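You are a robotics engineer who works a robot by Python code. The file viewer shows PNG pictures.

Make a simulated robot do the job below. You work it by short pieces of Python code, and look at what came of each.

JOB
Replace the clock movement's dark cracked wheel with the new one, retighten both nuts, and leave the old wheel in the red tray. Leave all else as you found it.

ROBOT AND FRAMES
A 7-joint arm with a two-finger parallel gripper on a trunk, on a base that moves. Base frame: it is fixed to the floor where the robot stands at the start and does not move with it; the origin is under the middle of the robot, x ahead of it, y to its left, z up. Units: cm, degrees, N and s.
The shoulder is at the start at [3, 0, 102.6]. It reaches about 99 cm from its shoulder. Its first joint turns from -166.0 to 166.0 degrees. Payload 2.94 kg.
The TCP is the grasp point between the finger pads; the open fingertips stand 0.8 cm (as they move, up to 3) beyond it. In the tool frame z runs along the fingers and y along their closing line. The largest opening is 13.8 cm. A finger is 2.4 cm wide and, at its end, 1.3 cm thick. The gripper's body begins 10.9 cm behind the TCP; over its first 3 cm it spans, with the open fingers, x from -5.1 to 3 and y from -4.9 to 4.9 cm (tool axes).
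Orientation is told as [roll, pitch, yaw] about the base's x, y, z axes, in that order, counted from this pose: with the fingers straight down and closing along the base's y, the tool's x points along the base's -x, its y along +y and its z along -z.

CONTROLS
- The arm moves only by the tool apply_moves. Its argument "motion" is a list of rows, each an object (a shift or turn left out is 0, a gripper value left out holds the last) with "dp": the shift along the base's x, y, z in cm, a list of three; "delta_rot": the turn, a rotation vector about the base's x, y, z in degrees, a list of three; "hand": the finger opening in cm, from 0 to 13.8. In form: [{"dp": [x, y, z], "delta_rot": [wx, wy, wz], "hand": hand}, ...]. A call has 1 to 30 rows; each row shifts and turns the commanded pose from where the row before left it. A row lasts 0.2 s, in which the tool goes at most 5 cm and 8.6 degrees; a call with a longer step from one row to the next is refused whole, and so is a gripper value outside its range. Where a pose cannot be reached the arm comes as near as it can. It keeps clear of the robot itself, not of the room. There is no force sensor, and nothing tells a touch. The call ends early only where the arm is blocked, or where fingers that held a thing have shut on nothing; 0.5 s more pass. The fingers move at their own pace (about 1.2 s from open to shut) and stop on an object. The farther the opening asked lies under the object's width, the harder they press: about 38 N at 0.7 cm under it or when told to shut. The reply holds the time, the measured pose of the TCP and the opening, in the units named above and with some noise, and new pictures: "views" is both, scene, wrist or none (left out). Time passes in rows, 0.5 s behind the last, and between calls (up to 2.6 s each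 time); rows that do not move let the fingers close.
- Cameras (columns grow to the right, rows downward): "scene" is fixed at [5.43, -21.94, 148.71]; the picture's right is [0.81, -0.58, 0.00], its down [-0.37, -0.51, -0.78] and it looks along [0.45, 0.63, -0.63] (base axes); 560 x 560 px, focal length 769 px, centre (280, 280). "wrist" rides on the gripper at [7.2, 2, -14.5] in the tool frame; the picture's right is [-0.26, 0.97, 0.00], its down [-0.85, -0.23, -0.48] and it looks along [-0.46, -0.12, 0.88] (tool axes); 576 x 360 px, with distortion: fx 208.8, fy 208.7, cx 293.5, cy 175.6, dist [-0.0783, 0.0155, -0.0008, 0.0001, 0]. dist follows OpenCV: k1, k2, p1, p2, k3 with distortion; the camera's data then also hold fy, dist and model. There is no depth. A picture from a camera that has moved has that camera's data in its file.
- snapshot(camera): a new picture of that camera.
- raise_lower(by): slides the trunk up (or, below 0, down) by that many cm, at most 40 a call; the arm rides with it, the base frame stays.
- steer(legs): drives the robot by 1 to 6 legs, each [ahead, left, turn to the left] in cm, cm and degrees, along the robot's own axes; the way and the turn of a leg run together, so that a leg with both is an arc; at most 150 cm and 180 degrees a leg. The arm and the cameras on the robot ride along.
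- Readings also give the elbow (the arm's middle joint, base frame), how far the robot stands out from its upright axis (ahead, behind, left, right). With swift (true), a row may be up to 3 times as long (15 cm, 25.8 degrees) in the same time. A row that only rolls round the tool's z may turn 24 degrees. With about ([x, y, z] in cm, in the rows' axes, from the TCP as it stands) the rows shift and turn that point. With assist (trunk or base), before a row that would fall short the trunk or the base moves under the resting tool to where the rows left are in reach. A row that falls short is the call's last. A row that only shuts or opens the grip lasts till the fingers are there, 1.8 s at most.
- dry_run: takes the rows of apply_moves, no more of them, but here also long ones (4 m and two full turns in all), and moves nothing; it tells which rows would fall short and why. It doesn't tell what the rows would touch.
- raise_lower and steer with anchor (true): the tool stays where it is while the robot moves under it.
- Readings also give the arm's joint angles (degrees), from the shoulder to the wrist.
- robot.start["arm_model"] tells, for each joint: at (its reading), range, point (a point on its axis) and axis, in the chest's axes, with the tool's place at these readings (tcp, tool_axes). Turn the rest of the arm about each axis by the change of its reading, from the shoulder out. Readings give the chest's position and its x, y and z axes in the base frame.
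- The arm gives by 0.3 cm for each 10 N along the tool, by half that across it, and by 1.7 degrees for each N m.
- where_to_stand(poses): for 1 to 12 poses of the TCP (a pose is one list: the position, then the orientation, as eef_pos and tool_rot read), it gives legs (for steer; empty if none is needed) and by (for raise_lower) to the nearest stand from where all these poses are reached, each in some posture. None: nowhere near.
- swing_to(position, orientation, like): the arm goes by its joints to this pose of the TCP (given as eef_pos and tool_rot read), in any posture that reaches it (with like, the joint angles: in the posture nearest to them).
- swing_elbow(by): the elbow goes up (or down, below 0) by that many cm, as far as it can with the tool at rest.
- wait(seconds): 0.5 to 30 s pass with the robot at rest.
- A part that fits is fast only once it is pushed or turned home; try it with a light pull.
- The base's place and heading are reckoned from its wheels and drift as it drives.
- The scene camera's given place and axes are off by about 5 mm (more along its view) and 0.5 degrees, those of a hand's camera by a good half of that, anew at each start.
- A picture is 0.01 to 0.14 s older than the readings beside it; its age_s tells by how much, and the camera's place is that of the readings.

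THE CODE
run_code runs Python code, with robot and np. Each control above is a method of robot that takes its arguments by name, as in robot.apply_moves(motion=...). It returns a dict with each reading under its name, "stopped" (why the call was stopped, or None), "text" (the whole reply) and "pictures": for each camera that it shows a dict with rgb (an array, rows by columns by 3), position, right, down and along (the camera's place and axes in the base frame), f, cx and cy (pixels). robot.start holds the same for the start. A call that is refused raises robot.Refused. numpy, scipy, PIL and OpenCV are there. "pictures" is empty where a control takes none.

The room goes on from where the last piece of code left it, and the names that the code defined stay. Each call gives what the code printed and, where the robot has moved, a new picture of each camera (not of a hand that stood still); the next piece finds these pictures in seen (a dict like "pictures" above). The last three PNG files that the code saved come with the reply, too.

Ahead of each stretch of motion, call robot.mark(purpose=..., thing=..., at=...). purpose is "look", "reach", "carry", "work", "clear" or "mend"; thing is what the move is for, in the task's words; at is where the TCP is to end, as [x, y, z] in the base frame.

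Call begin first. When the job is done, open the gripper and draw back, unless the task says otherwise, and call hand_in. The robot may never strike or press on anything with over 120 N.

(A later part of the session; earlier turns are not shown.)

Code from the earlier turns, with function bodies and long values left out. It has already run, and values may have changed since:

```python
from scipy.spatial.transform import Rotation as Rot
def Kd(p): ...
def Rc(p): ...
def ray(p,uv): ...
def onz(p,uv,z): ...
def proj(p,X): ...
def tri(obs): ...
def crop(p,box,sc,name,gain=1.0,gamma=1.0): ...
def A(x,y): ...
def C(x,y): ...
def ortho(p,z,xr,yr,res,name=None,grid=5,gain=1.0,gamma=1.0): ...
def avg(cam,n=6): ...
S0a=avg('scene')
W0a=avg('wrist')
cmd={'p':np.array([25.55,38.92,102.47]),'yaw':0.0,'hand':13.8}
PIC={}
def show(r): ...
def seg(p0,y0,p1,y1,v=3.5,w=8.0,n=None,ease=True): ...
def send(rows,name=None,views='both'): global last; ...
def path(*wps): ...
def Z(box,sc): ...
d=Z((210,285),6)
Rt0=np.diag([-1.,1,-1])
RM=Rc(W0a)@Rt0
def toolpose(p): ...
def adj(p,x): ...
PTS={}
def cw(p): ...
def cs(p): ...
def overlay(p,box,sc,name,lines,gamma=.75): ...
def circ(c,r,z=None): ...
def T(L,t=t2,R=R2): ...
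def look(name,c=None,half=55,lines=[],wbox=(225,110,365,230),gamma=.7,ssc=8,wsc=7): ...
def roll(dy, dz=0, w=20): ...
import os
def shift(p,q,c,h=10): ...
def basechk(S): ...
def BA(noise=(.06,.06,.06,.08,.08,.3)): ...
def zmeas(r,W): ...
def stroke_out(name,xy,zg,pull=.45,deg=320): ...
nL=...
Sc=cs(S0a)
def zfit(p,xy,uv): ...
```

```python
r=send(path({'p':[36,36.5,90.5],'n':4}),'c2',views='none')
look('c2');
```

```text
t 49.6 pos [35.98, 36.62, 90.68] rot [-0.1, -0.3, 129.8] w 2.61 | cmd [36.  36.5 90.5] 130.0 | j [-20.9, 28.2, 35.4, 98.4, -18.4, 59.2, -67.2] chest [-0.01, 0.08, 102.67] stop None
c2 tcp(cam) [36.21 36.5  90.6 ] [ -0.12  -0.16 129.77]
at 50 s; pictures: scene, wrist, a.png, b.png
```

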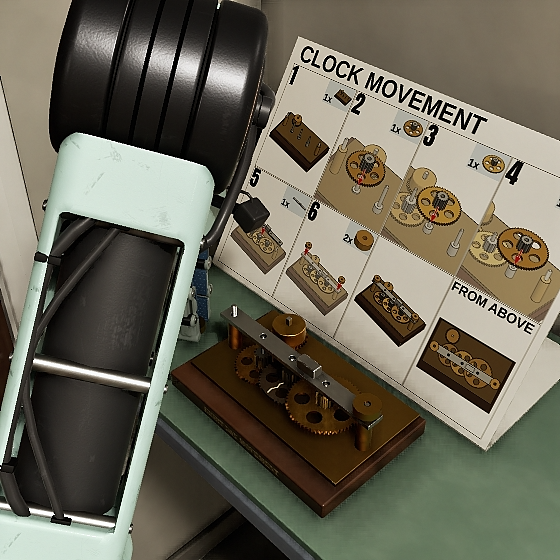

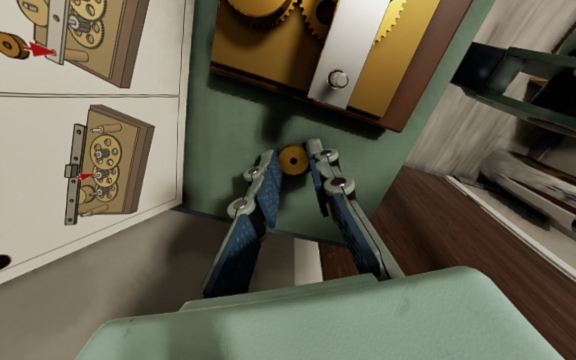

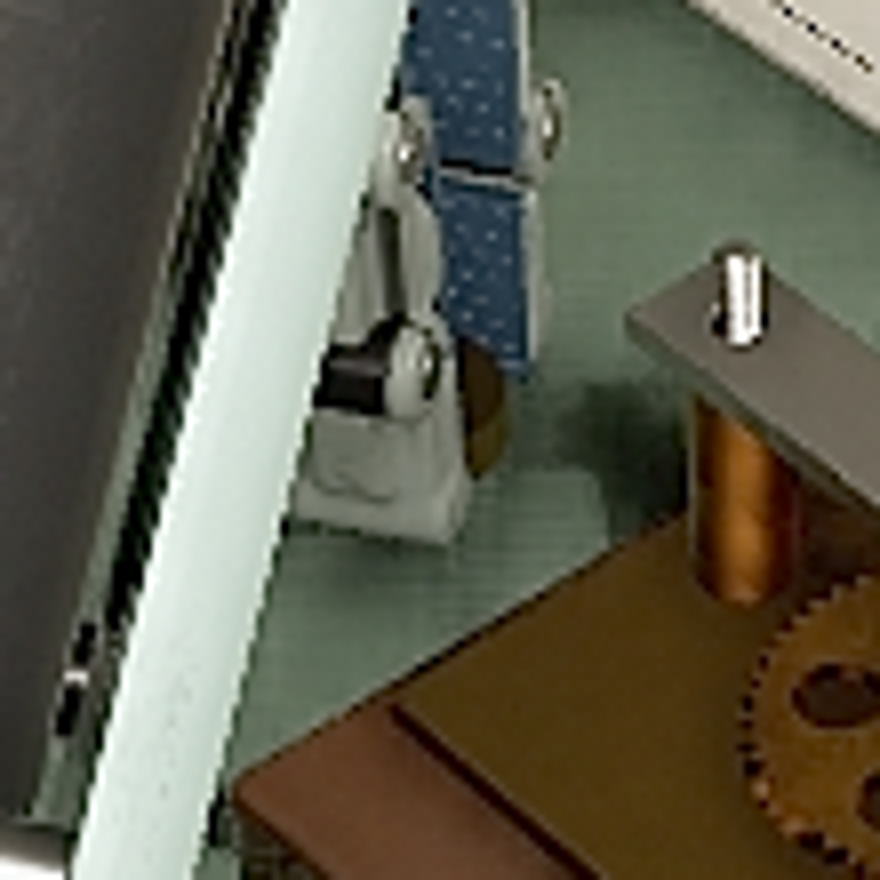

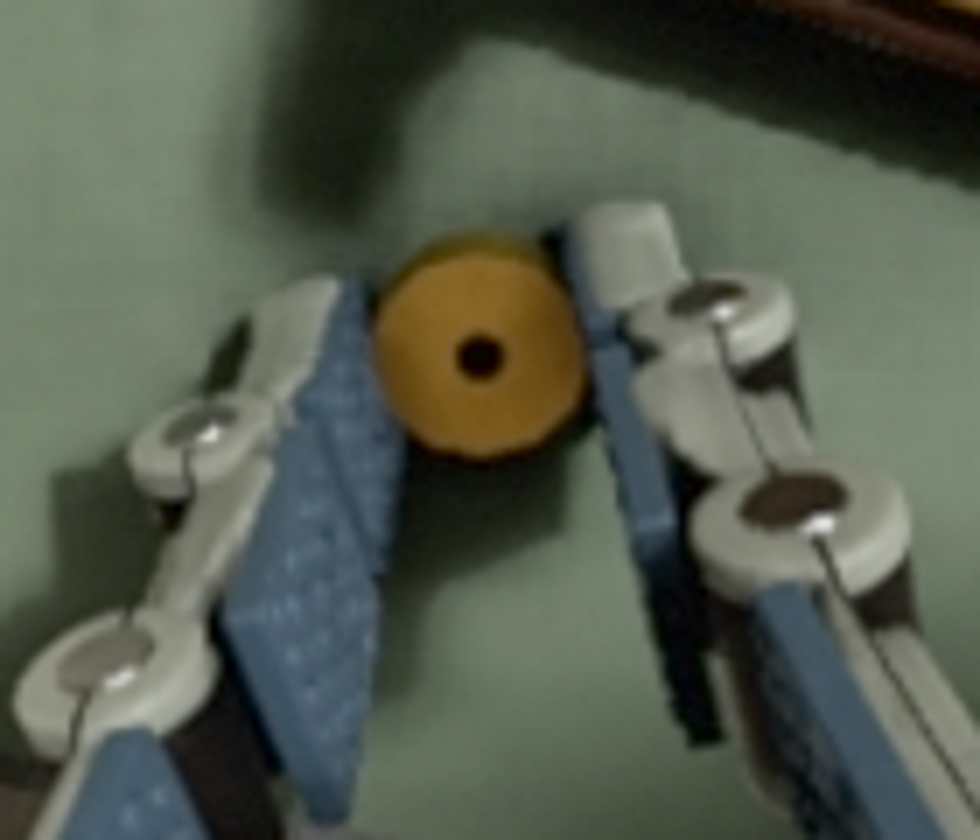

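```python
PARK={'nutL':(cmd['p'].copy(),cmd['yaw'])}
robot.mark(purpose='clear',thing='left nut',at=[36,36.5,101])
r=send(path({'hand':4.6},{'p':[36,36.5,92.3],'n':1},{'p':[36,36.5,101],'yaw':96.5,'n':4,'ease':False}),'c3')
robot.mark(purpose='reach',thing='right nut',at=[39.45,10.97,98.05])
rows=path({'p':[39.45,10.97,101],'yaw':-133,'n':27,'ease':False})
print(robot.dry_run(motion=rows)['text'])
r=send(rows,'r0')
look('r0',lines=[[PTS['nutR']],circ(PTS['nutR'],1.32,96.1),[PTS['piv3']],[PTS['piv2']]],wbox=(215,60,385,230),wsc=6);
```

```text
t 51.7 pos [35.88, 36.61, 101.04] rot [0.0, -0.2, 96.6] w 4.65 | cmd [ 36.   36.5 101. ] 96.5 | j [-24.2, 20.8, 31.0, 89.1, -11.0, 72.9, -39.8] chest [0.02, 0.11, 102.66] stop None
every row is in reach
t 57.5 pos [39.58, 10.78, 101.06] rot [-0.4, 0.1, -133.2] w 4.65 | cmd [ 39.45  10.97 101.  ] -133.0 | j [-16.9, 1.8, -0.5, 110.8, 0.4, 67.5, 149.5] chest [0.02, 0.1, 102.66] stop None
r0 tcp(cam) [ 39.45  11.01 100.94] [  -0.34    0.12 -133.25]
at 57 s; pictures: scene, wrist, a.png, b.png
```

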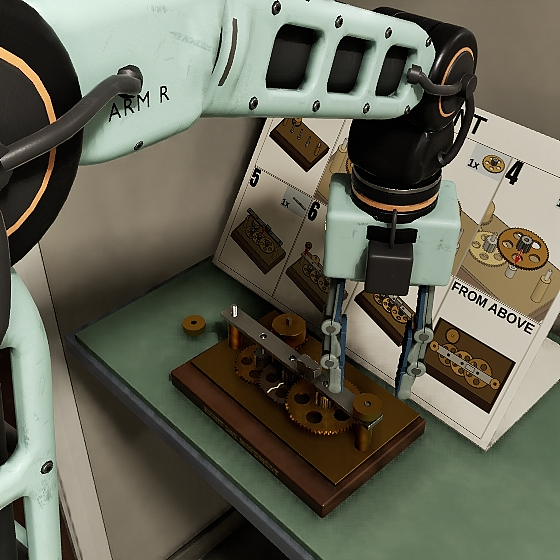

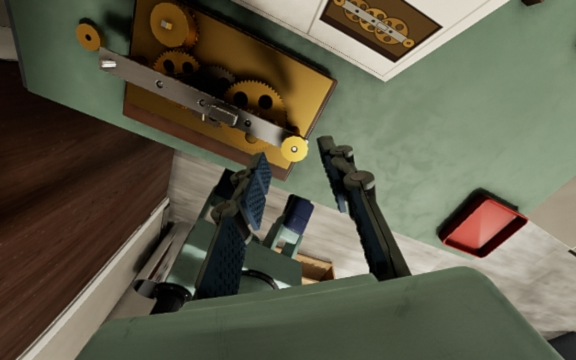

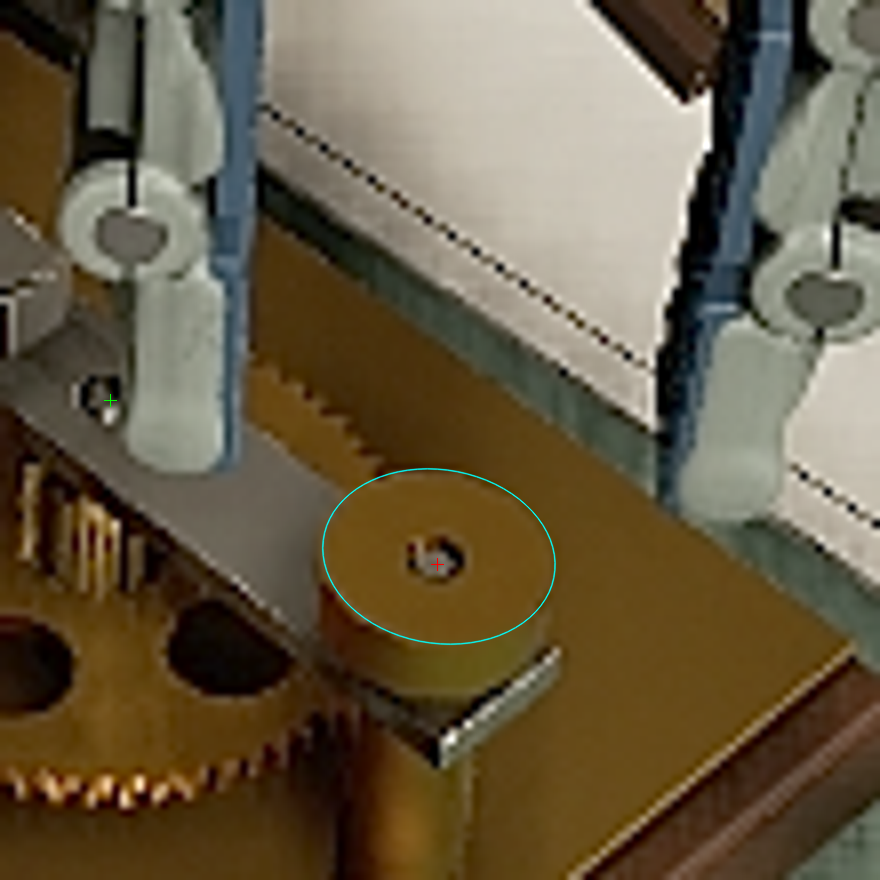

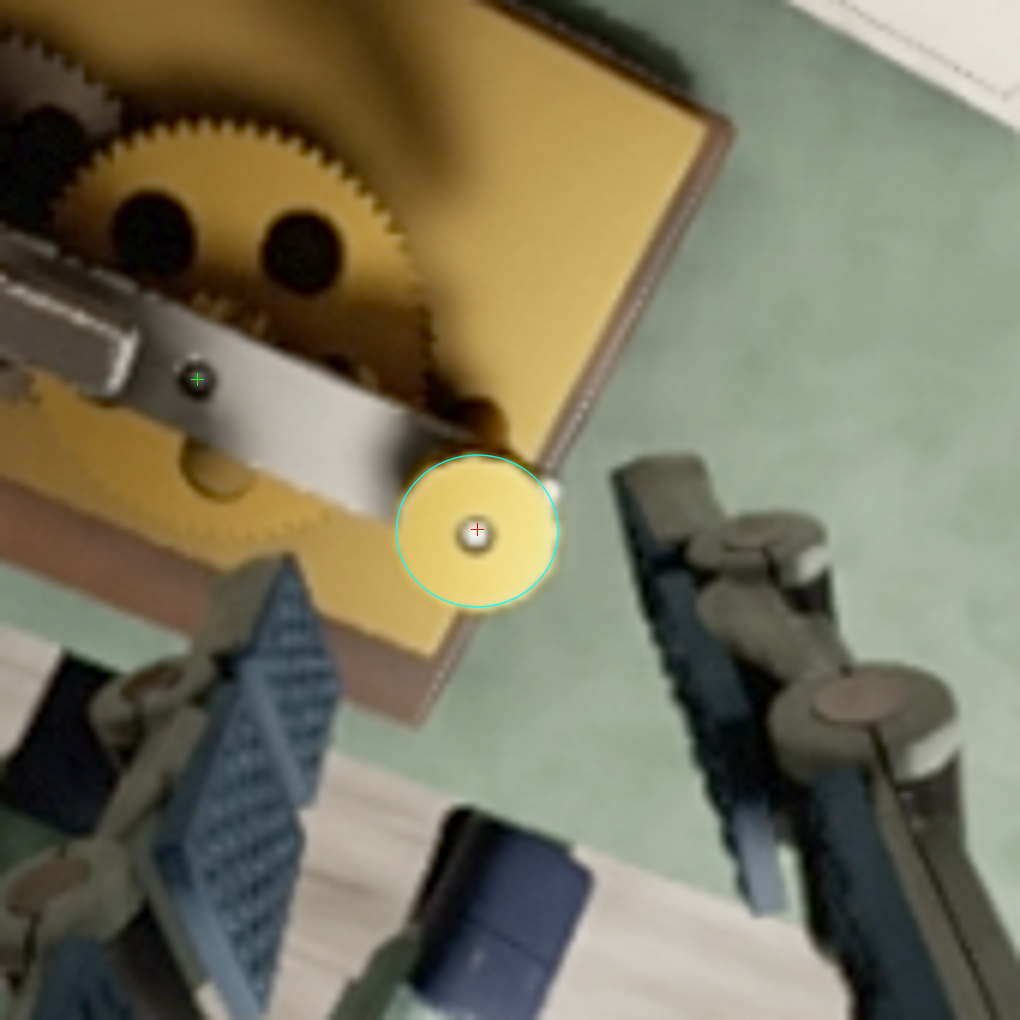

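```python
print(onz(cw(PIC['r0W']),Z((215,60),6)(476,536),95.95))
NR=(39.42,10.93)
r=send(path({'p':[NR[0],NR[1],98.05],'v':1.5},{'hand':1.7}),'r1')
look('r1');os.rename('a.png','c.png')
robot.mark(purpose='work',thing='right nut',at=[NR[0],NR[1],98.8])
rows=roll(320,.09,20);print(robot.dry_run(motion=rows)['text'])
if 2.5<r['width']<2.75:
    r=send(rows,'r2');basechk(r['pictures']['scene']);look('r2')
```

```text
[39.36 10.89 95.95]
t 59.1 pos [39.44, 10.88, 98.12] rot [0.0, 0.0, -132.9] w 2.63 | cmd [39.42 10.93 98.05] -133.0 | j [-17.0, 3.1, -0.4, 114.2, 0.0, 62.6, 149.6] chest [0.02, 0.12, 102.66] stop None
r1 tcp(cam) [39.49 10.88 97.92] [   0.04    0.12 -133.03]
every row is in reach
t 63.1 pos [39.5, 10.9, 98.16] rot [0.0, -0.1, -172.7] w 2.63 | cmd [39.42 10.93 98.14] 187.0 | j [-6.1, 3.3, 11.0, 113.9, -0.8, 63.0, -169.9] chest [0.02, 0.11, 102.65] stop None
bFR [-0.24 -0.32  0.99]; nutR None; piv3 [-1.13 -0.27  0.8 ]; piv1 [-1.14 -0.05  0.96]; pBR [-0.89 -0.38  0.99]; key [-23.07 -15.07   0.67]; bFL [-0.84  0.24  1.  ]; 
r2 tcp(cam) [39.58 10.93 98.13] [   0.03   -0.12 -172.83]
at 63 s; pictures: scene, wrist, c.png, a.png, b.png
```

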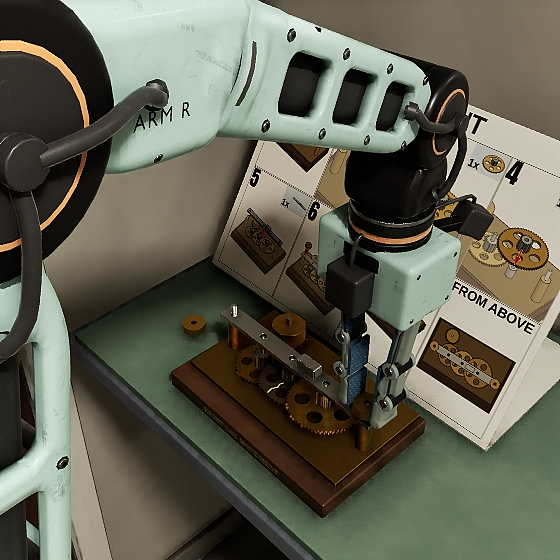

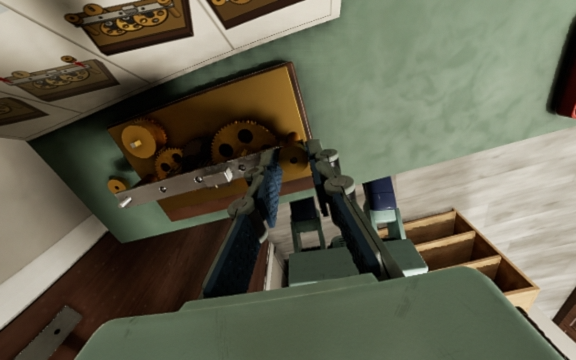

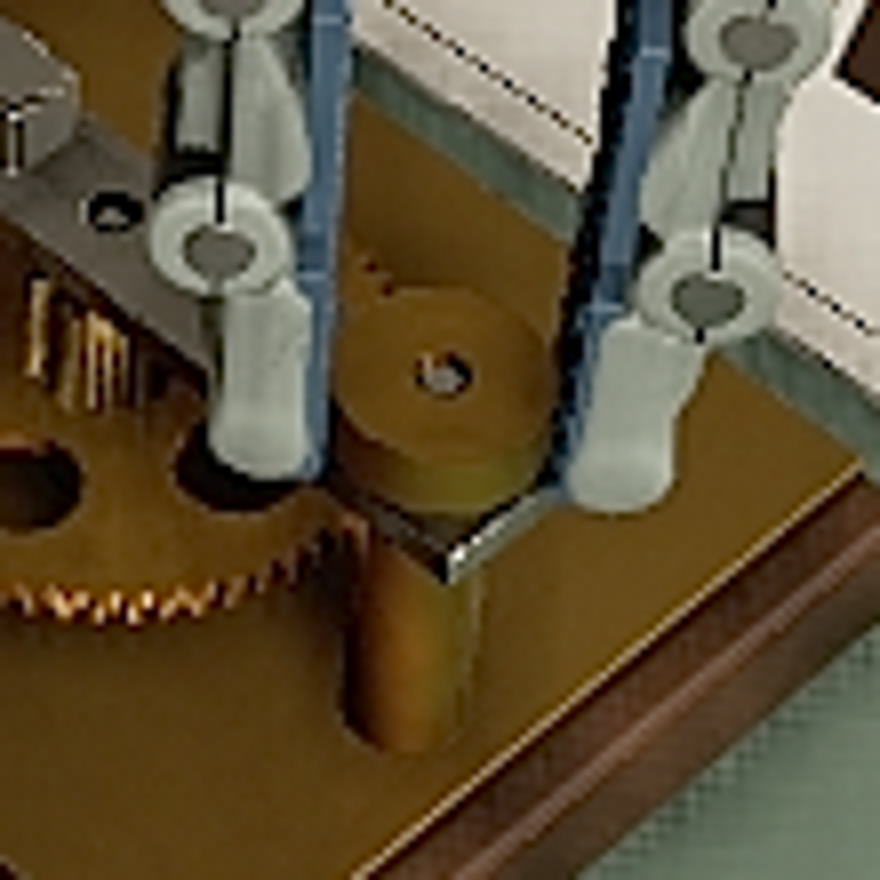

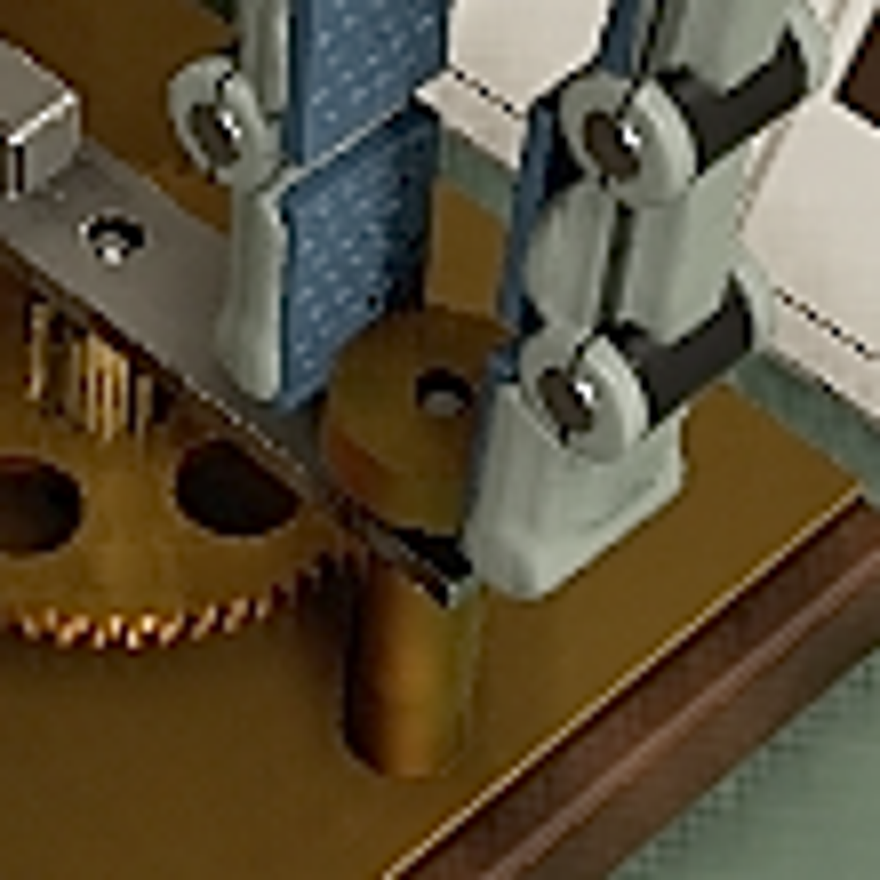

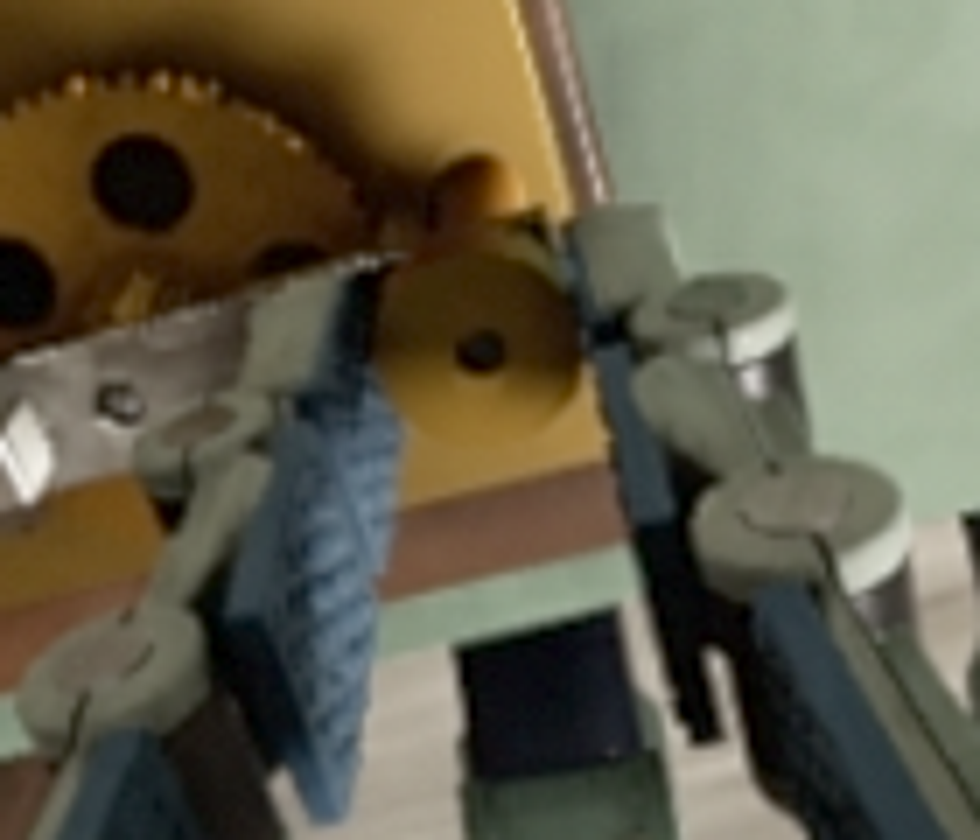

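```python
def stroke_out(name,xy,zg,pull,y0,y1):
    d0=np.array([xy[0],xy[1],zg])-cmd['p']
    back=roll(y0-cmd['yaw'],0,23.5);pre=[]
    if d0[2]<-.15: pre=[{'dp':d0.tolist()}]
    else: back[0]['dp']=d0.tolist()
    r=send(pre+[{'hand':4.0}]+back+[{'hand':1.7}],name+'a',views='both')
    z0=zmeas(r,r['pictures']['wrist']); assert 2.45<r['width']<2.8
    r=send(roll(y1-y0,pull+.09,22),name+'b',views='both')
    z1=zmeas(r,r['pictures']['wrist']);print('   rise %.2f, under aim %.2f'%(z1-z0,cmd['p'][2]-z1))
    basechk(r['pictures']['scene'])
    return z1-z0,cmd['p'][2]-z1
nR=1
for i in range(4):
    pull=0 if nR<3 else .4
    rise,under=stroke_out('r%d'%(i+3),(39.44,10.92),98.0+0.089*nR,pull,-143,177);nR+=1
    if pull and (rise>.3 or under<.13): break
print('strokes',nR);look('r7');
```

```text
t 67.8 pos [39.44, 10.91, 98.05] rot [-0.2, -0.3, -142.8] w 2.63 | cmd [39.44 10.92 98.09] -143.0 | j [-15.7, 3.4, 0.9, 113.9, -0.1, 63.0, 159.5] chest [0.01, 0.12, 102.66] stop None
t 71.4 pos [39.53, 10.82, 98.13] rot [0.1, -0.2, 177.1] w 2.63 | cmd [39.44 10.92 98.18] 177.0 | j [-5.0, 3.4, 12.0, 113.9, -0.8, 63.0, -159.7] chest [0.02, 0.11, 102.66] stop None
   rise 0.09, under aim 0.04
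bFR [-0.25 -0.35  0.99]; nutR [-45.73 -61.55   0.18]; piv3 [-0.79 -0.26  0.88]; piv1 [-1.11 -0.05  0.96]; pBR [-0.85 -0.34  0.98]; key None; bFL [-0.79  0.22  1.  ]; 
t 75.9 pos [39.51, 10.84, 98.17] rot [0.0, -0.2, -142.8] w 2.68 | cmd [39.44 10.92 98.18] -143.0 | j [-14.6, 3.3, 2.0, 113.8, -0.1, 63.1, 159.5] chest [0.01, 0.13, 102.66] stop None
t 79.5 pos [39.62, 10.89, 98.3] rot [-0.1, -0.1, 176.9] w 2.68 | cmd [39.44 10.92 98.27] 177.0 | j [-4.5, 3.2, 12.3, 113.9, -0.6, 63.1, -159.9] chest [0.02, 0.11, 102.66] stop None
   rise 0.10, under aim 0.03
bFR [-0.14 -0.35  0.99]; nutR [-2.2  -0.34  0.12]; piv3 [-0.79 -0.3   0.87]; piv1 [-1.08 -0.05  0.96]; pBR [-0.89 -0.4   0.98]; key [-22.43 -14.85   0.67]; bFL [-0.77  0.23  1.  ]; 
t 84.0 pos [39.58, 10.89, 98.25] rot [-0.1, 0.1, -143.0] w 2.68 | cmd [39.44 10.92 98.27] -143.0 | j [-13.9, 3.0, 2.7, 114.1, -0.1, 62.9, 159.6] chest [0.01, 0.13, 102.66] stop None
t 87.6 pos [39.48, 10.81, 98.38] rot [0.2, 0.0, 177.2] w 2.68 | cmd [39.44 10.92 98.76] 177.0 | j [-4.5, 3.0, 12.5, 113.8, -0.8, 63.3, -159.7] chest [0.06, 0.13, 102.65] stop None
   rise 0.15, under aim 0.39
bFR [-0.09 -0.75  0.99]; nutR None; piv3 [-0.84 -0.71  0.92]; piv1 [-0.98 -0.12  0.95]; pBR [-1.11 -0.54  0.98]; key [  3.15 -12.77   0.54]; bFL [-0.79  0.19  1.  ]; 
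t 92.2 pos [39.56, 10.96, 98.28] rot [-0.2, -0.1, -143.1] w 2.65 | cmd [39.44 10.92 98.36] -143.0 | j [-13.8, 3.1, 2.7, 113.8, 0.1, 63.2, 159.6] chest [0.02, 0.12, 102.66] stop None
t 95.8 pos [39.39, 10.8, 98.84] rot [0.1, -0.1, 177.2] w 2.65 | cmd [39.44 10.92 98.85] 177.0 | j [-4.3, 3.0, 12.7, 113.1, -0.8, 64.1, -159.9] chest [0.02, 0.11, 102.66] stop None
   rise 0.60, under aim -0.02
bFR [ 0.31 -0.47  0.99]; nutR None; piv3 [-0.55 -0.32  0.89]; piv1 [-0.91  0.07  0.96]; pBR [-0.81 -0.37  0.98]; key [  2.65 -11.82   0.56]; bFL [-0.59  0.31  0.99]; 
strokes 5
r7 tcp(cam) [39.78 10.88 98.88] [  0.04  -0.04 177.11]
at 96 s; pictures: scene, wrist, a.png, b.png
```

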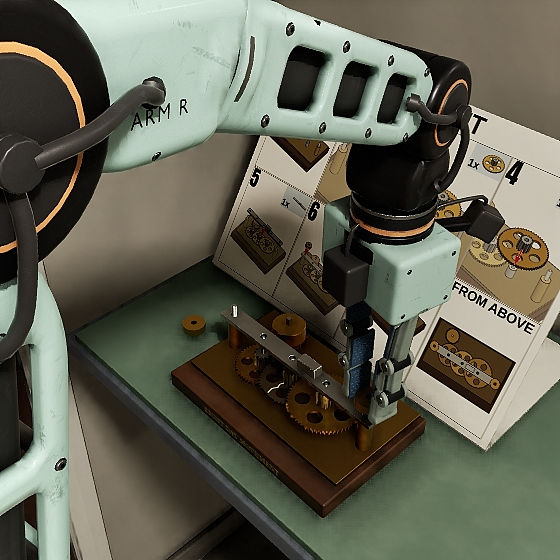

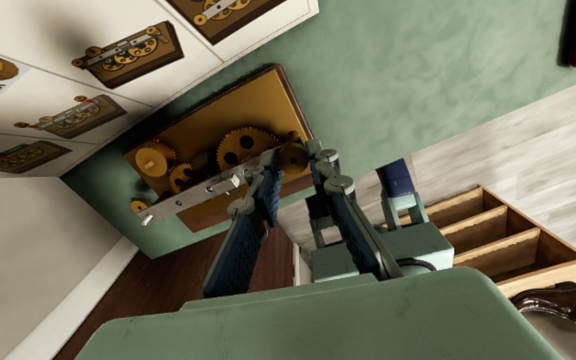

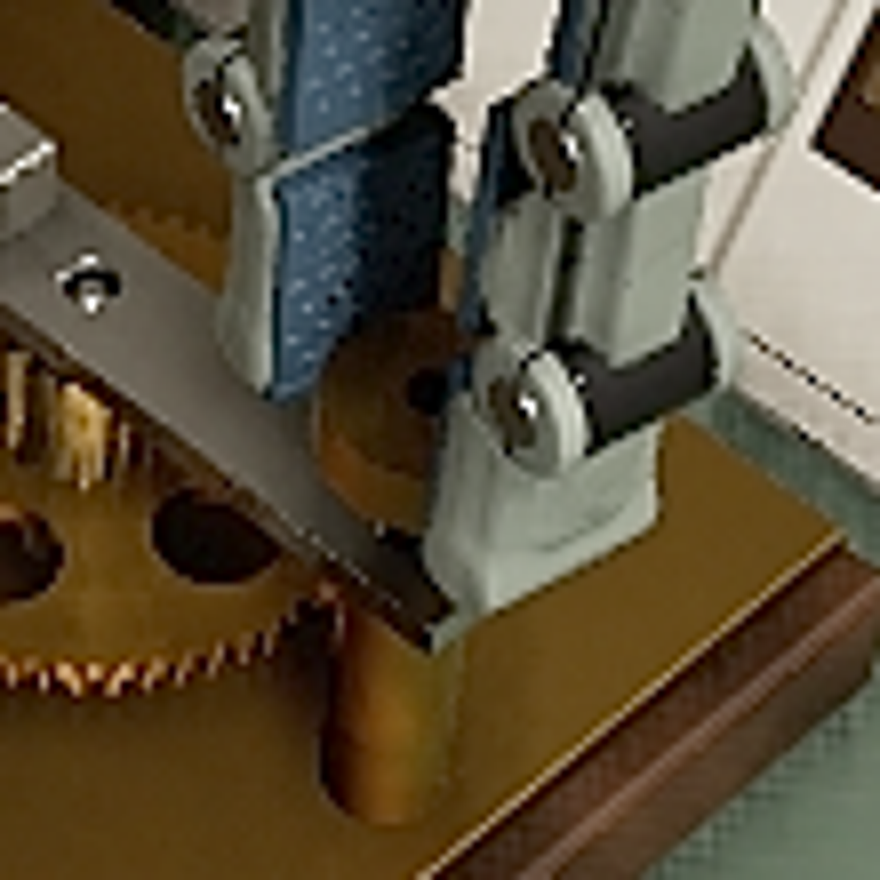

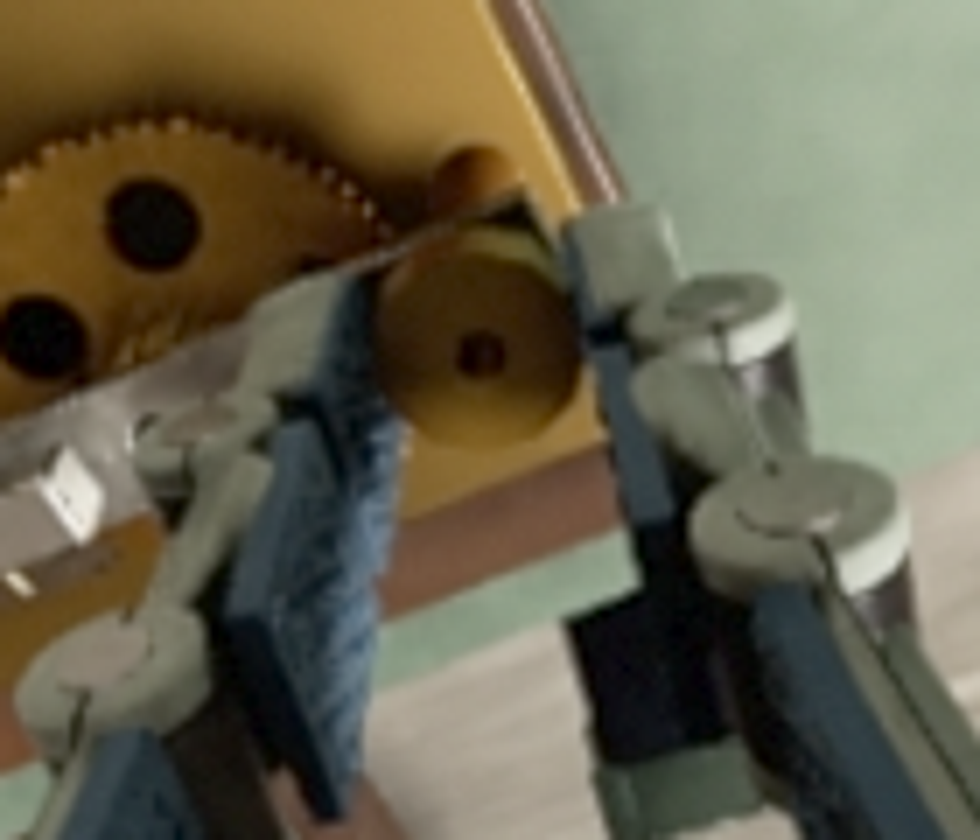

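```python
robot.mark(purpose='carry',thing='right nut',at=[43.5,3.5,90.55])
r=send(path({'p':[39.44,10.92,100.6],'v':1.0},{'p':[43.3,3.9,100.0],'yaw':160,'n':3,'ease':False},{'p':[43.5,3.5,91.6],'yaw':140,'n':4,'ease':False},{'p':[43.5,3.5,90.55],'n':3}),'c4')
look('c4');
crop(PIC['r0W'],(80,30,330,180),6,'c.png',gamma=.7)
```

```text
t 98.6 pos [43.63, 3.4, 90.7] rot [0.0, 0.0, 139.7] w 2.65 | cmd [43.5   3.5  90.55] 140.0 | j [-3.7, 12.7, 1.2, 115.7, -0.3, 51.6, -134.7] chest [0.01, 0.12, 102.69] stop None
c4 tcp(cam) [43.71  3.53 90.55] [ -0.04   0.06 139.72]
at 99 s; pictures: scene, wrist, a.png, b.png, c.png
```

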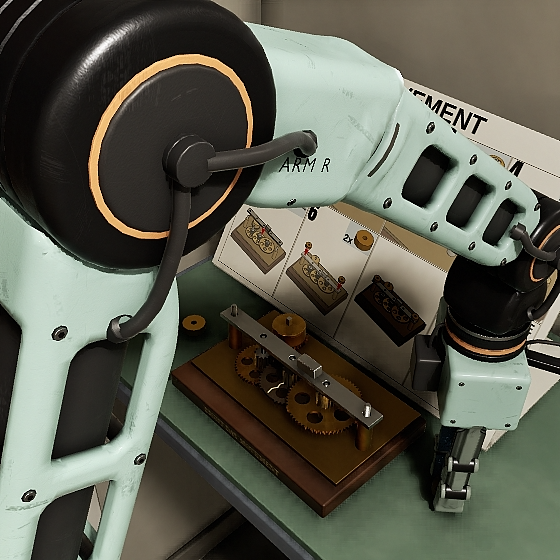

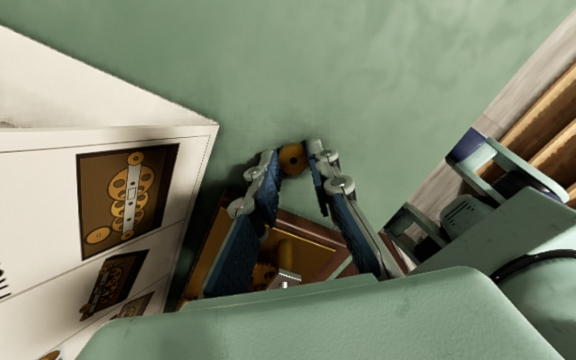

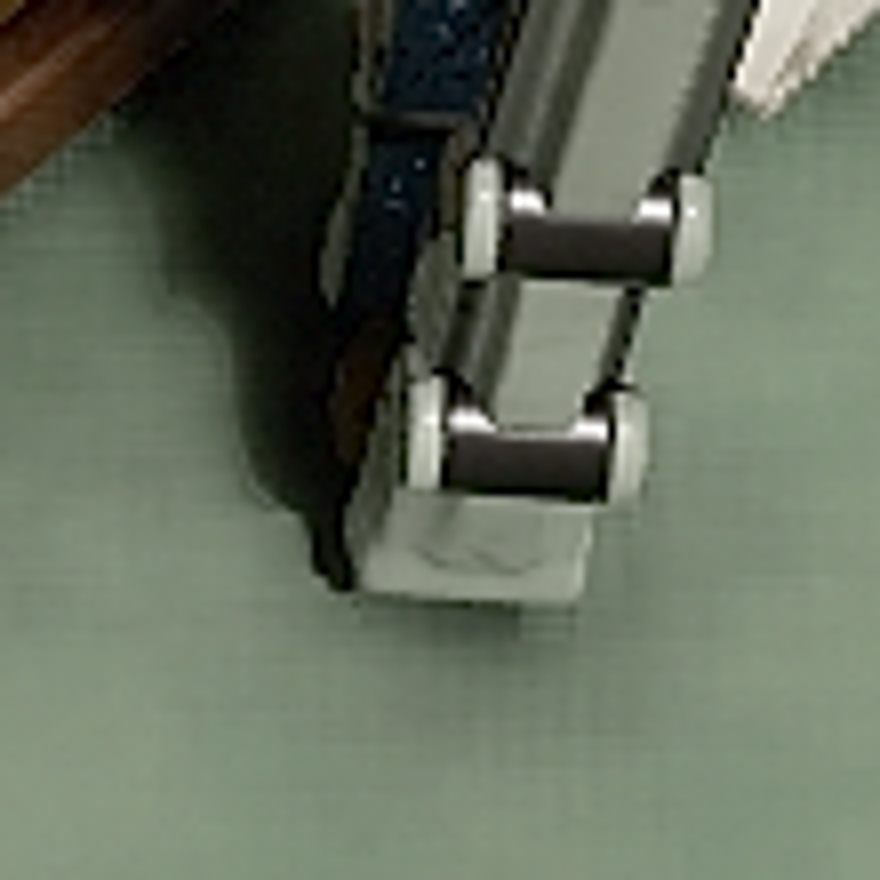

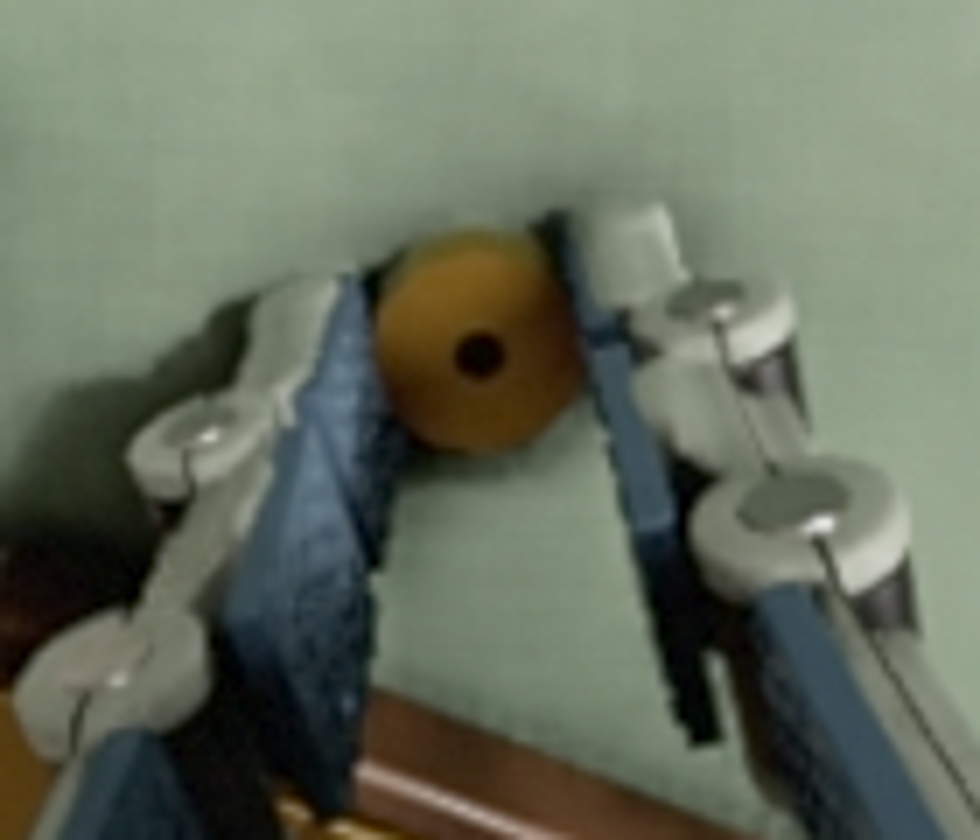

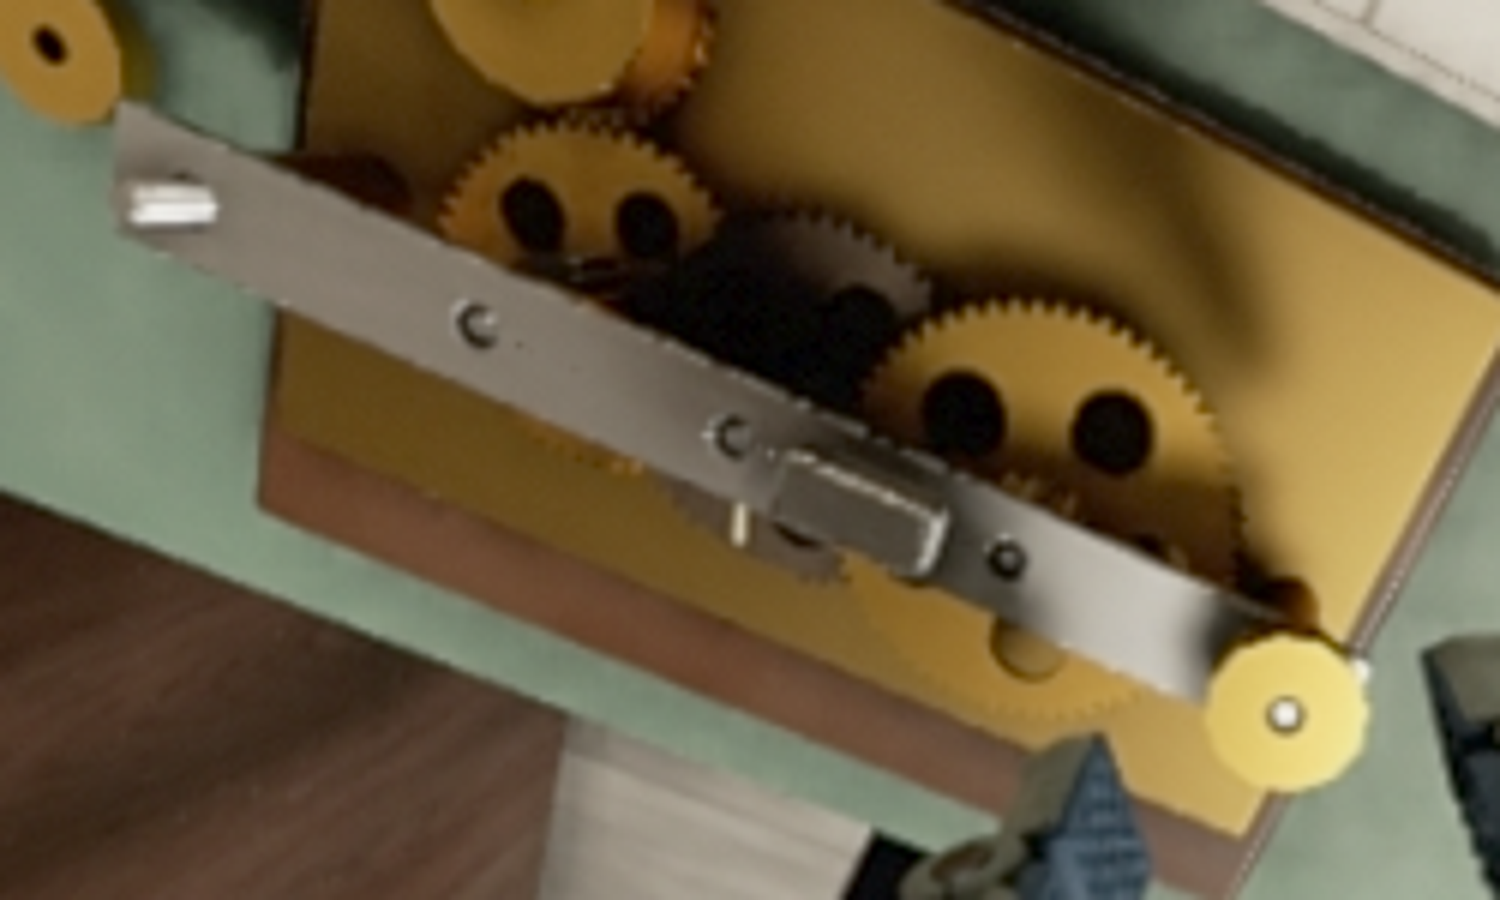

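```python
PARK['nutR']=(cmd['p'].copy(),cmd['yaw'])
h=Z((80,30),6);Wr=cw(PIC['r0W']);off=np.array([-.7,-.25])
cs_=[]
for n,s_,w_ in [('FL',d(527,445),h(770,508)),('BL',d(574,413),h(795,452)),('BR',d(675,487),h(945,515)),('FR',d(627,518),h(922,572))]:
    X,e_=tri([(Sc,s_+off),(Wr,w_)]);print(n,X,e_);cs_.append(X)
print('centre',np.mean(cs_,0),'foot z',zfit(Sc,cs_[3][:2],d(627,561)+off))
dd=PTS['nutL']-PTS['nutR'];print('axis',np.degrees(np.arctan2(dd[1],dd[0])))
blk=np.mean(cs_,0)
robot.mark(purpose='clear',thing='right nut',at=[43.5,3.5,100])
r=send(path({'hand':3.9},{'p':[43.5,3.5,92.5],'n':1},{'p':[43.2,4.3,100.5],'yaw':130,'n':3,'ease':False}),'c5',views='none')
robot.mark(purpose='reach',thing='bridge',at=[float(blk[0]),float(blk[1]),97.6])
r=send(path({'p':[blk[0],blk[1],100.8],'yaw':97.3,'n':5,'hand':3.2}),'b0')
look('b0',lines=[np.array(cs_+cs_[:1]),[PTS['piv3']],[PTS['piv2']]],wbox=(215,40,385,230),wsc=6);
```

```text
FL [37.94 19.62 95.55] [0.03, 0.03]
BL [38.96 19.62 95.66] [0.08, 0.08]
BR [39.26 17.24 95.72] [0.14, 0.14]
FR [38.23 17.18 95.67] [0.13, 0.13]
centre [38.6  18.41 95.65] foot z (np.float64(94.76000000000755), np.float64(0.900063538132333))
axis 97.11292348451353
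t 100.3 pos [43.23, 4.29, 100.47] rot [0.1, 0.2, 129.8] w 3.93 | cmd [ 43.2   4.3 100.5] 130.0 | j [-4.9, 5.5, 1.4, 107.5, -0.5, 67.0, -123.3] chest [0.02, 0.12, 102.68] stop None
t 101.9 pos [38.64, 18.46, 100.64] rot [-0.1, 0.1, 97.4] w 3.24 | cmd [ 38.6   18.41 100.8 ] 97.3 | j [-18.1, 4.9, 9.8, 107.8, -0.9, 67.4, -69.2] chest [0.02, 0.1, 102.69] stop None
b0 tcp(cam) [ 38.83  18.35 100.58] [-0.06 -0.04 97.27]
at 102 s; pictures: scene, wrist, a.png, b.png
```

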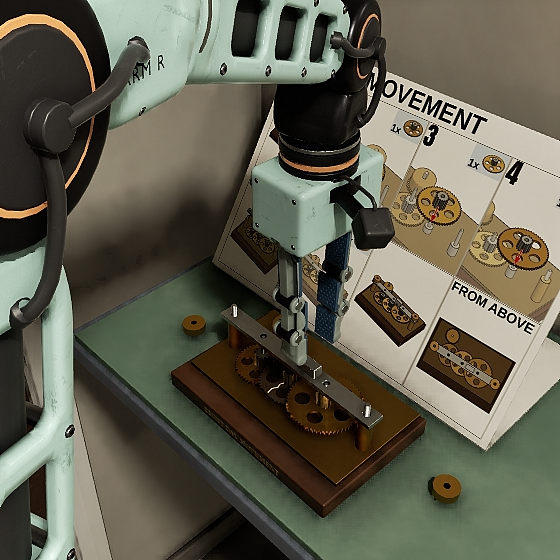

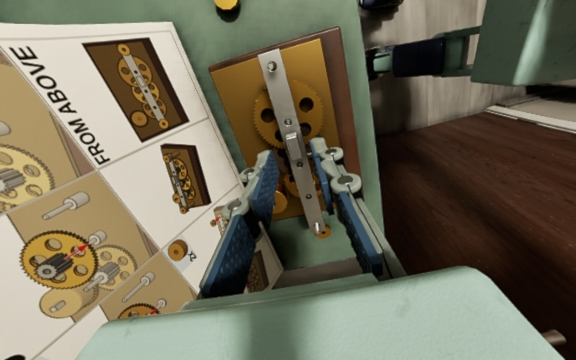

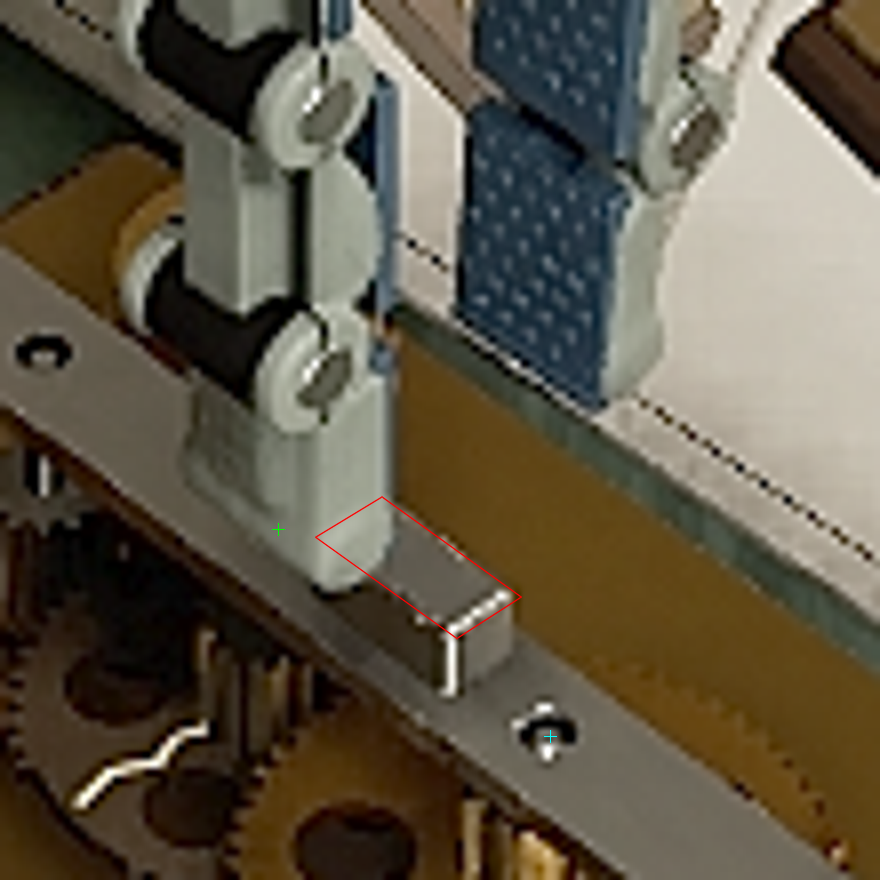

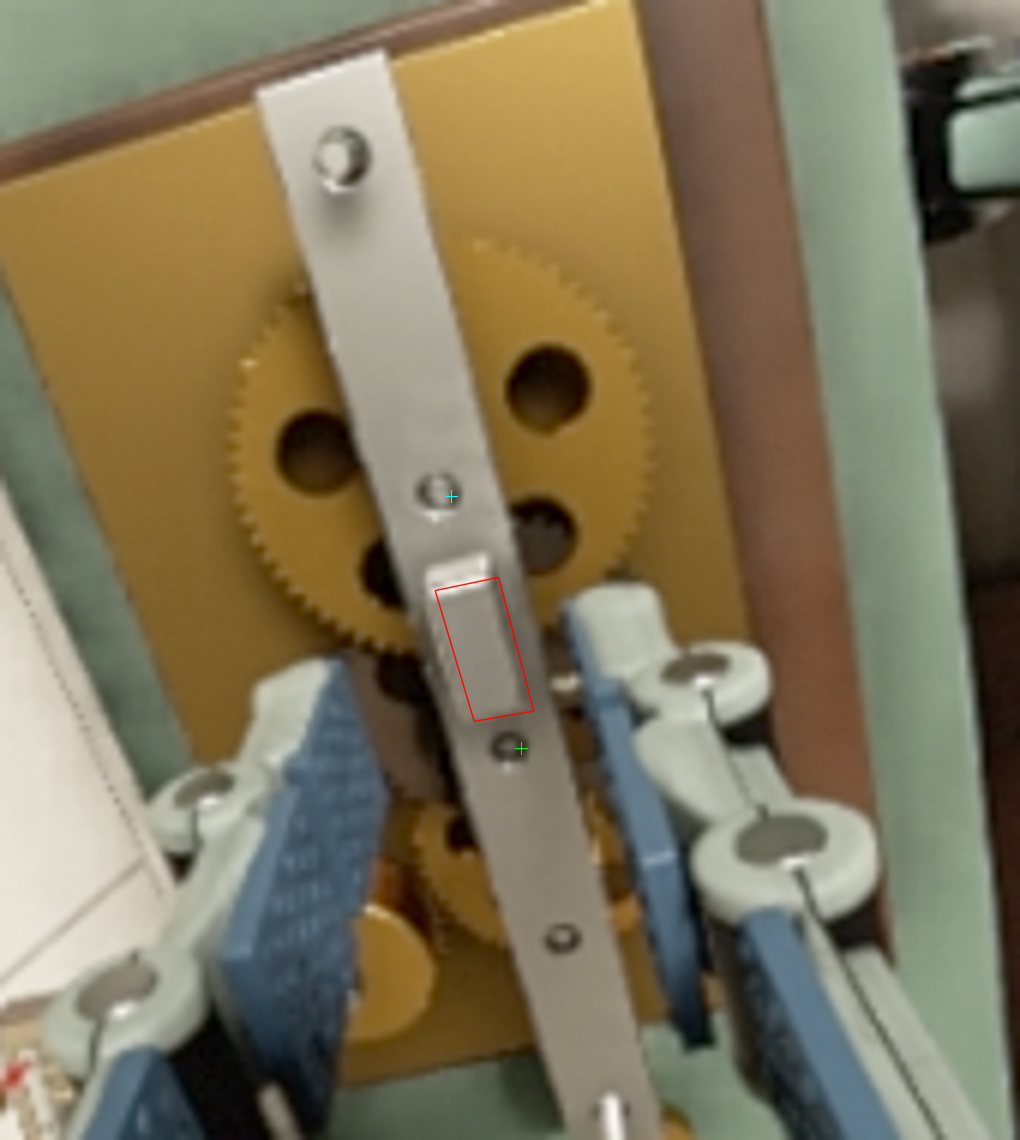

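```python
def toolcam(W):
    q=dict(W);q['position']=np.array([7.2,2,-14.5]);q['right'],q['down'],q['along']=RM;return cw(q)
TC=toolcam(W0a)
def rel(uv,zt): return onz(TC,uv,zt)
def Rcmd(yaw=None): return Rot.from_euler('z',cmd['yaw'] if yaw is None else yaw,degrees=True).as_matrix()@Rt0
k=Z((215,40),6);zt=100.63-94.62
P=np.array([rel(k(*u),zt) for u in [(343,157),(438,492),(509,748),(562,938),(610,1108)]]);print(P)
fit=np.polyfit(P[:,0],P[:,1],1);print('angle',np.degrees(fit[0]),'y off',fit[1],'block x',(P[1,0]+P[2,0])/2)
print(cmd['p']+P@Rcmd().T)
```

```text
[[  7.54   0.09   6.01]
 [  2.39   0.09   6.01]
 [ -2.4    0.07   6.01]
 [ -6.66   0.06   6.01]
 [-11.2    0.06   6.01]]
angle 0.1143583572062658 y off 0.07741900911261079 block x -0.004537382957040315
[[39.47 10.93 94.79]
 [38.81 16.03 94.79]
 [38.23 20.78 94.79]
 [37.7  25.01 94.79]
 [37.12 29.51 94.79]]
at 102 s; pictures: none, as the robot has not moved
```

```python
r=send(path({'p':[38.53,18.40,97.65],'v':1.2,'yaw':97.2},{'hand':0.0}),'b1')
look('b1',c=[38.3,20,94.6],half=95,ssc=6,wbox=(215,20,385,260),wsc=5);
```

```text
t 103.7 pos [38.61, 18.4, 97.58] rot [0.1, 0.0, 97.0] w 1.19 | cmd [38.53 18.4  97.65] 97.2 | j [-18.1, 6.6, 9.8, 111.1, -1.2, 62.5, -68.6] chest [0.02, 0.11, 102.69] stop None
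b1 tcp(cam) [38.64 18.31 97.62] [-0.04  0.02 97.08]
at 104 s; pictures: scene, wrist, a.png, b.png
```

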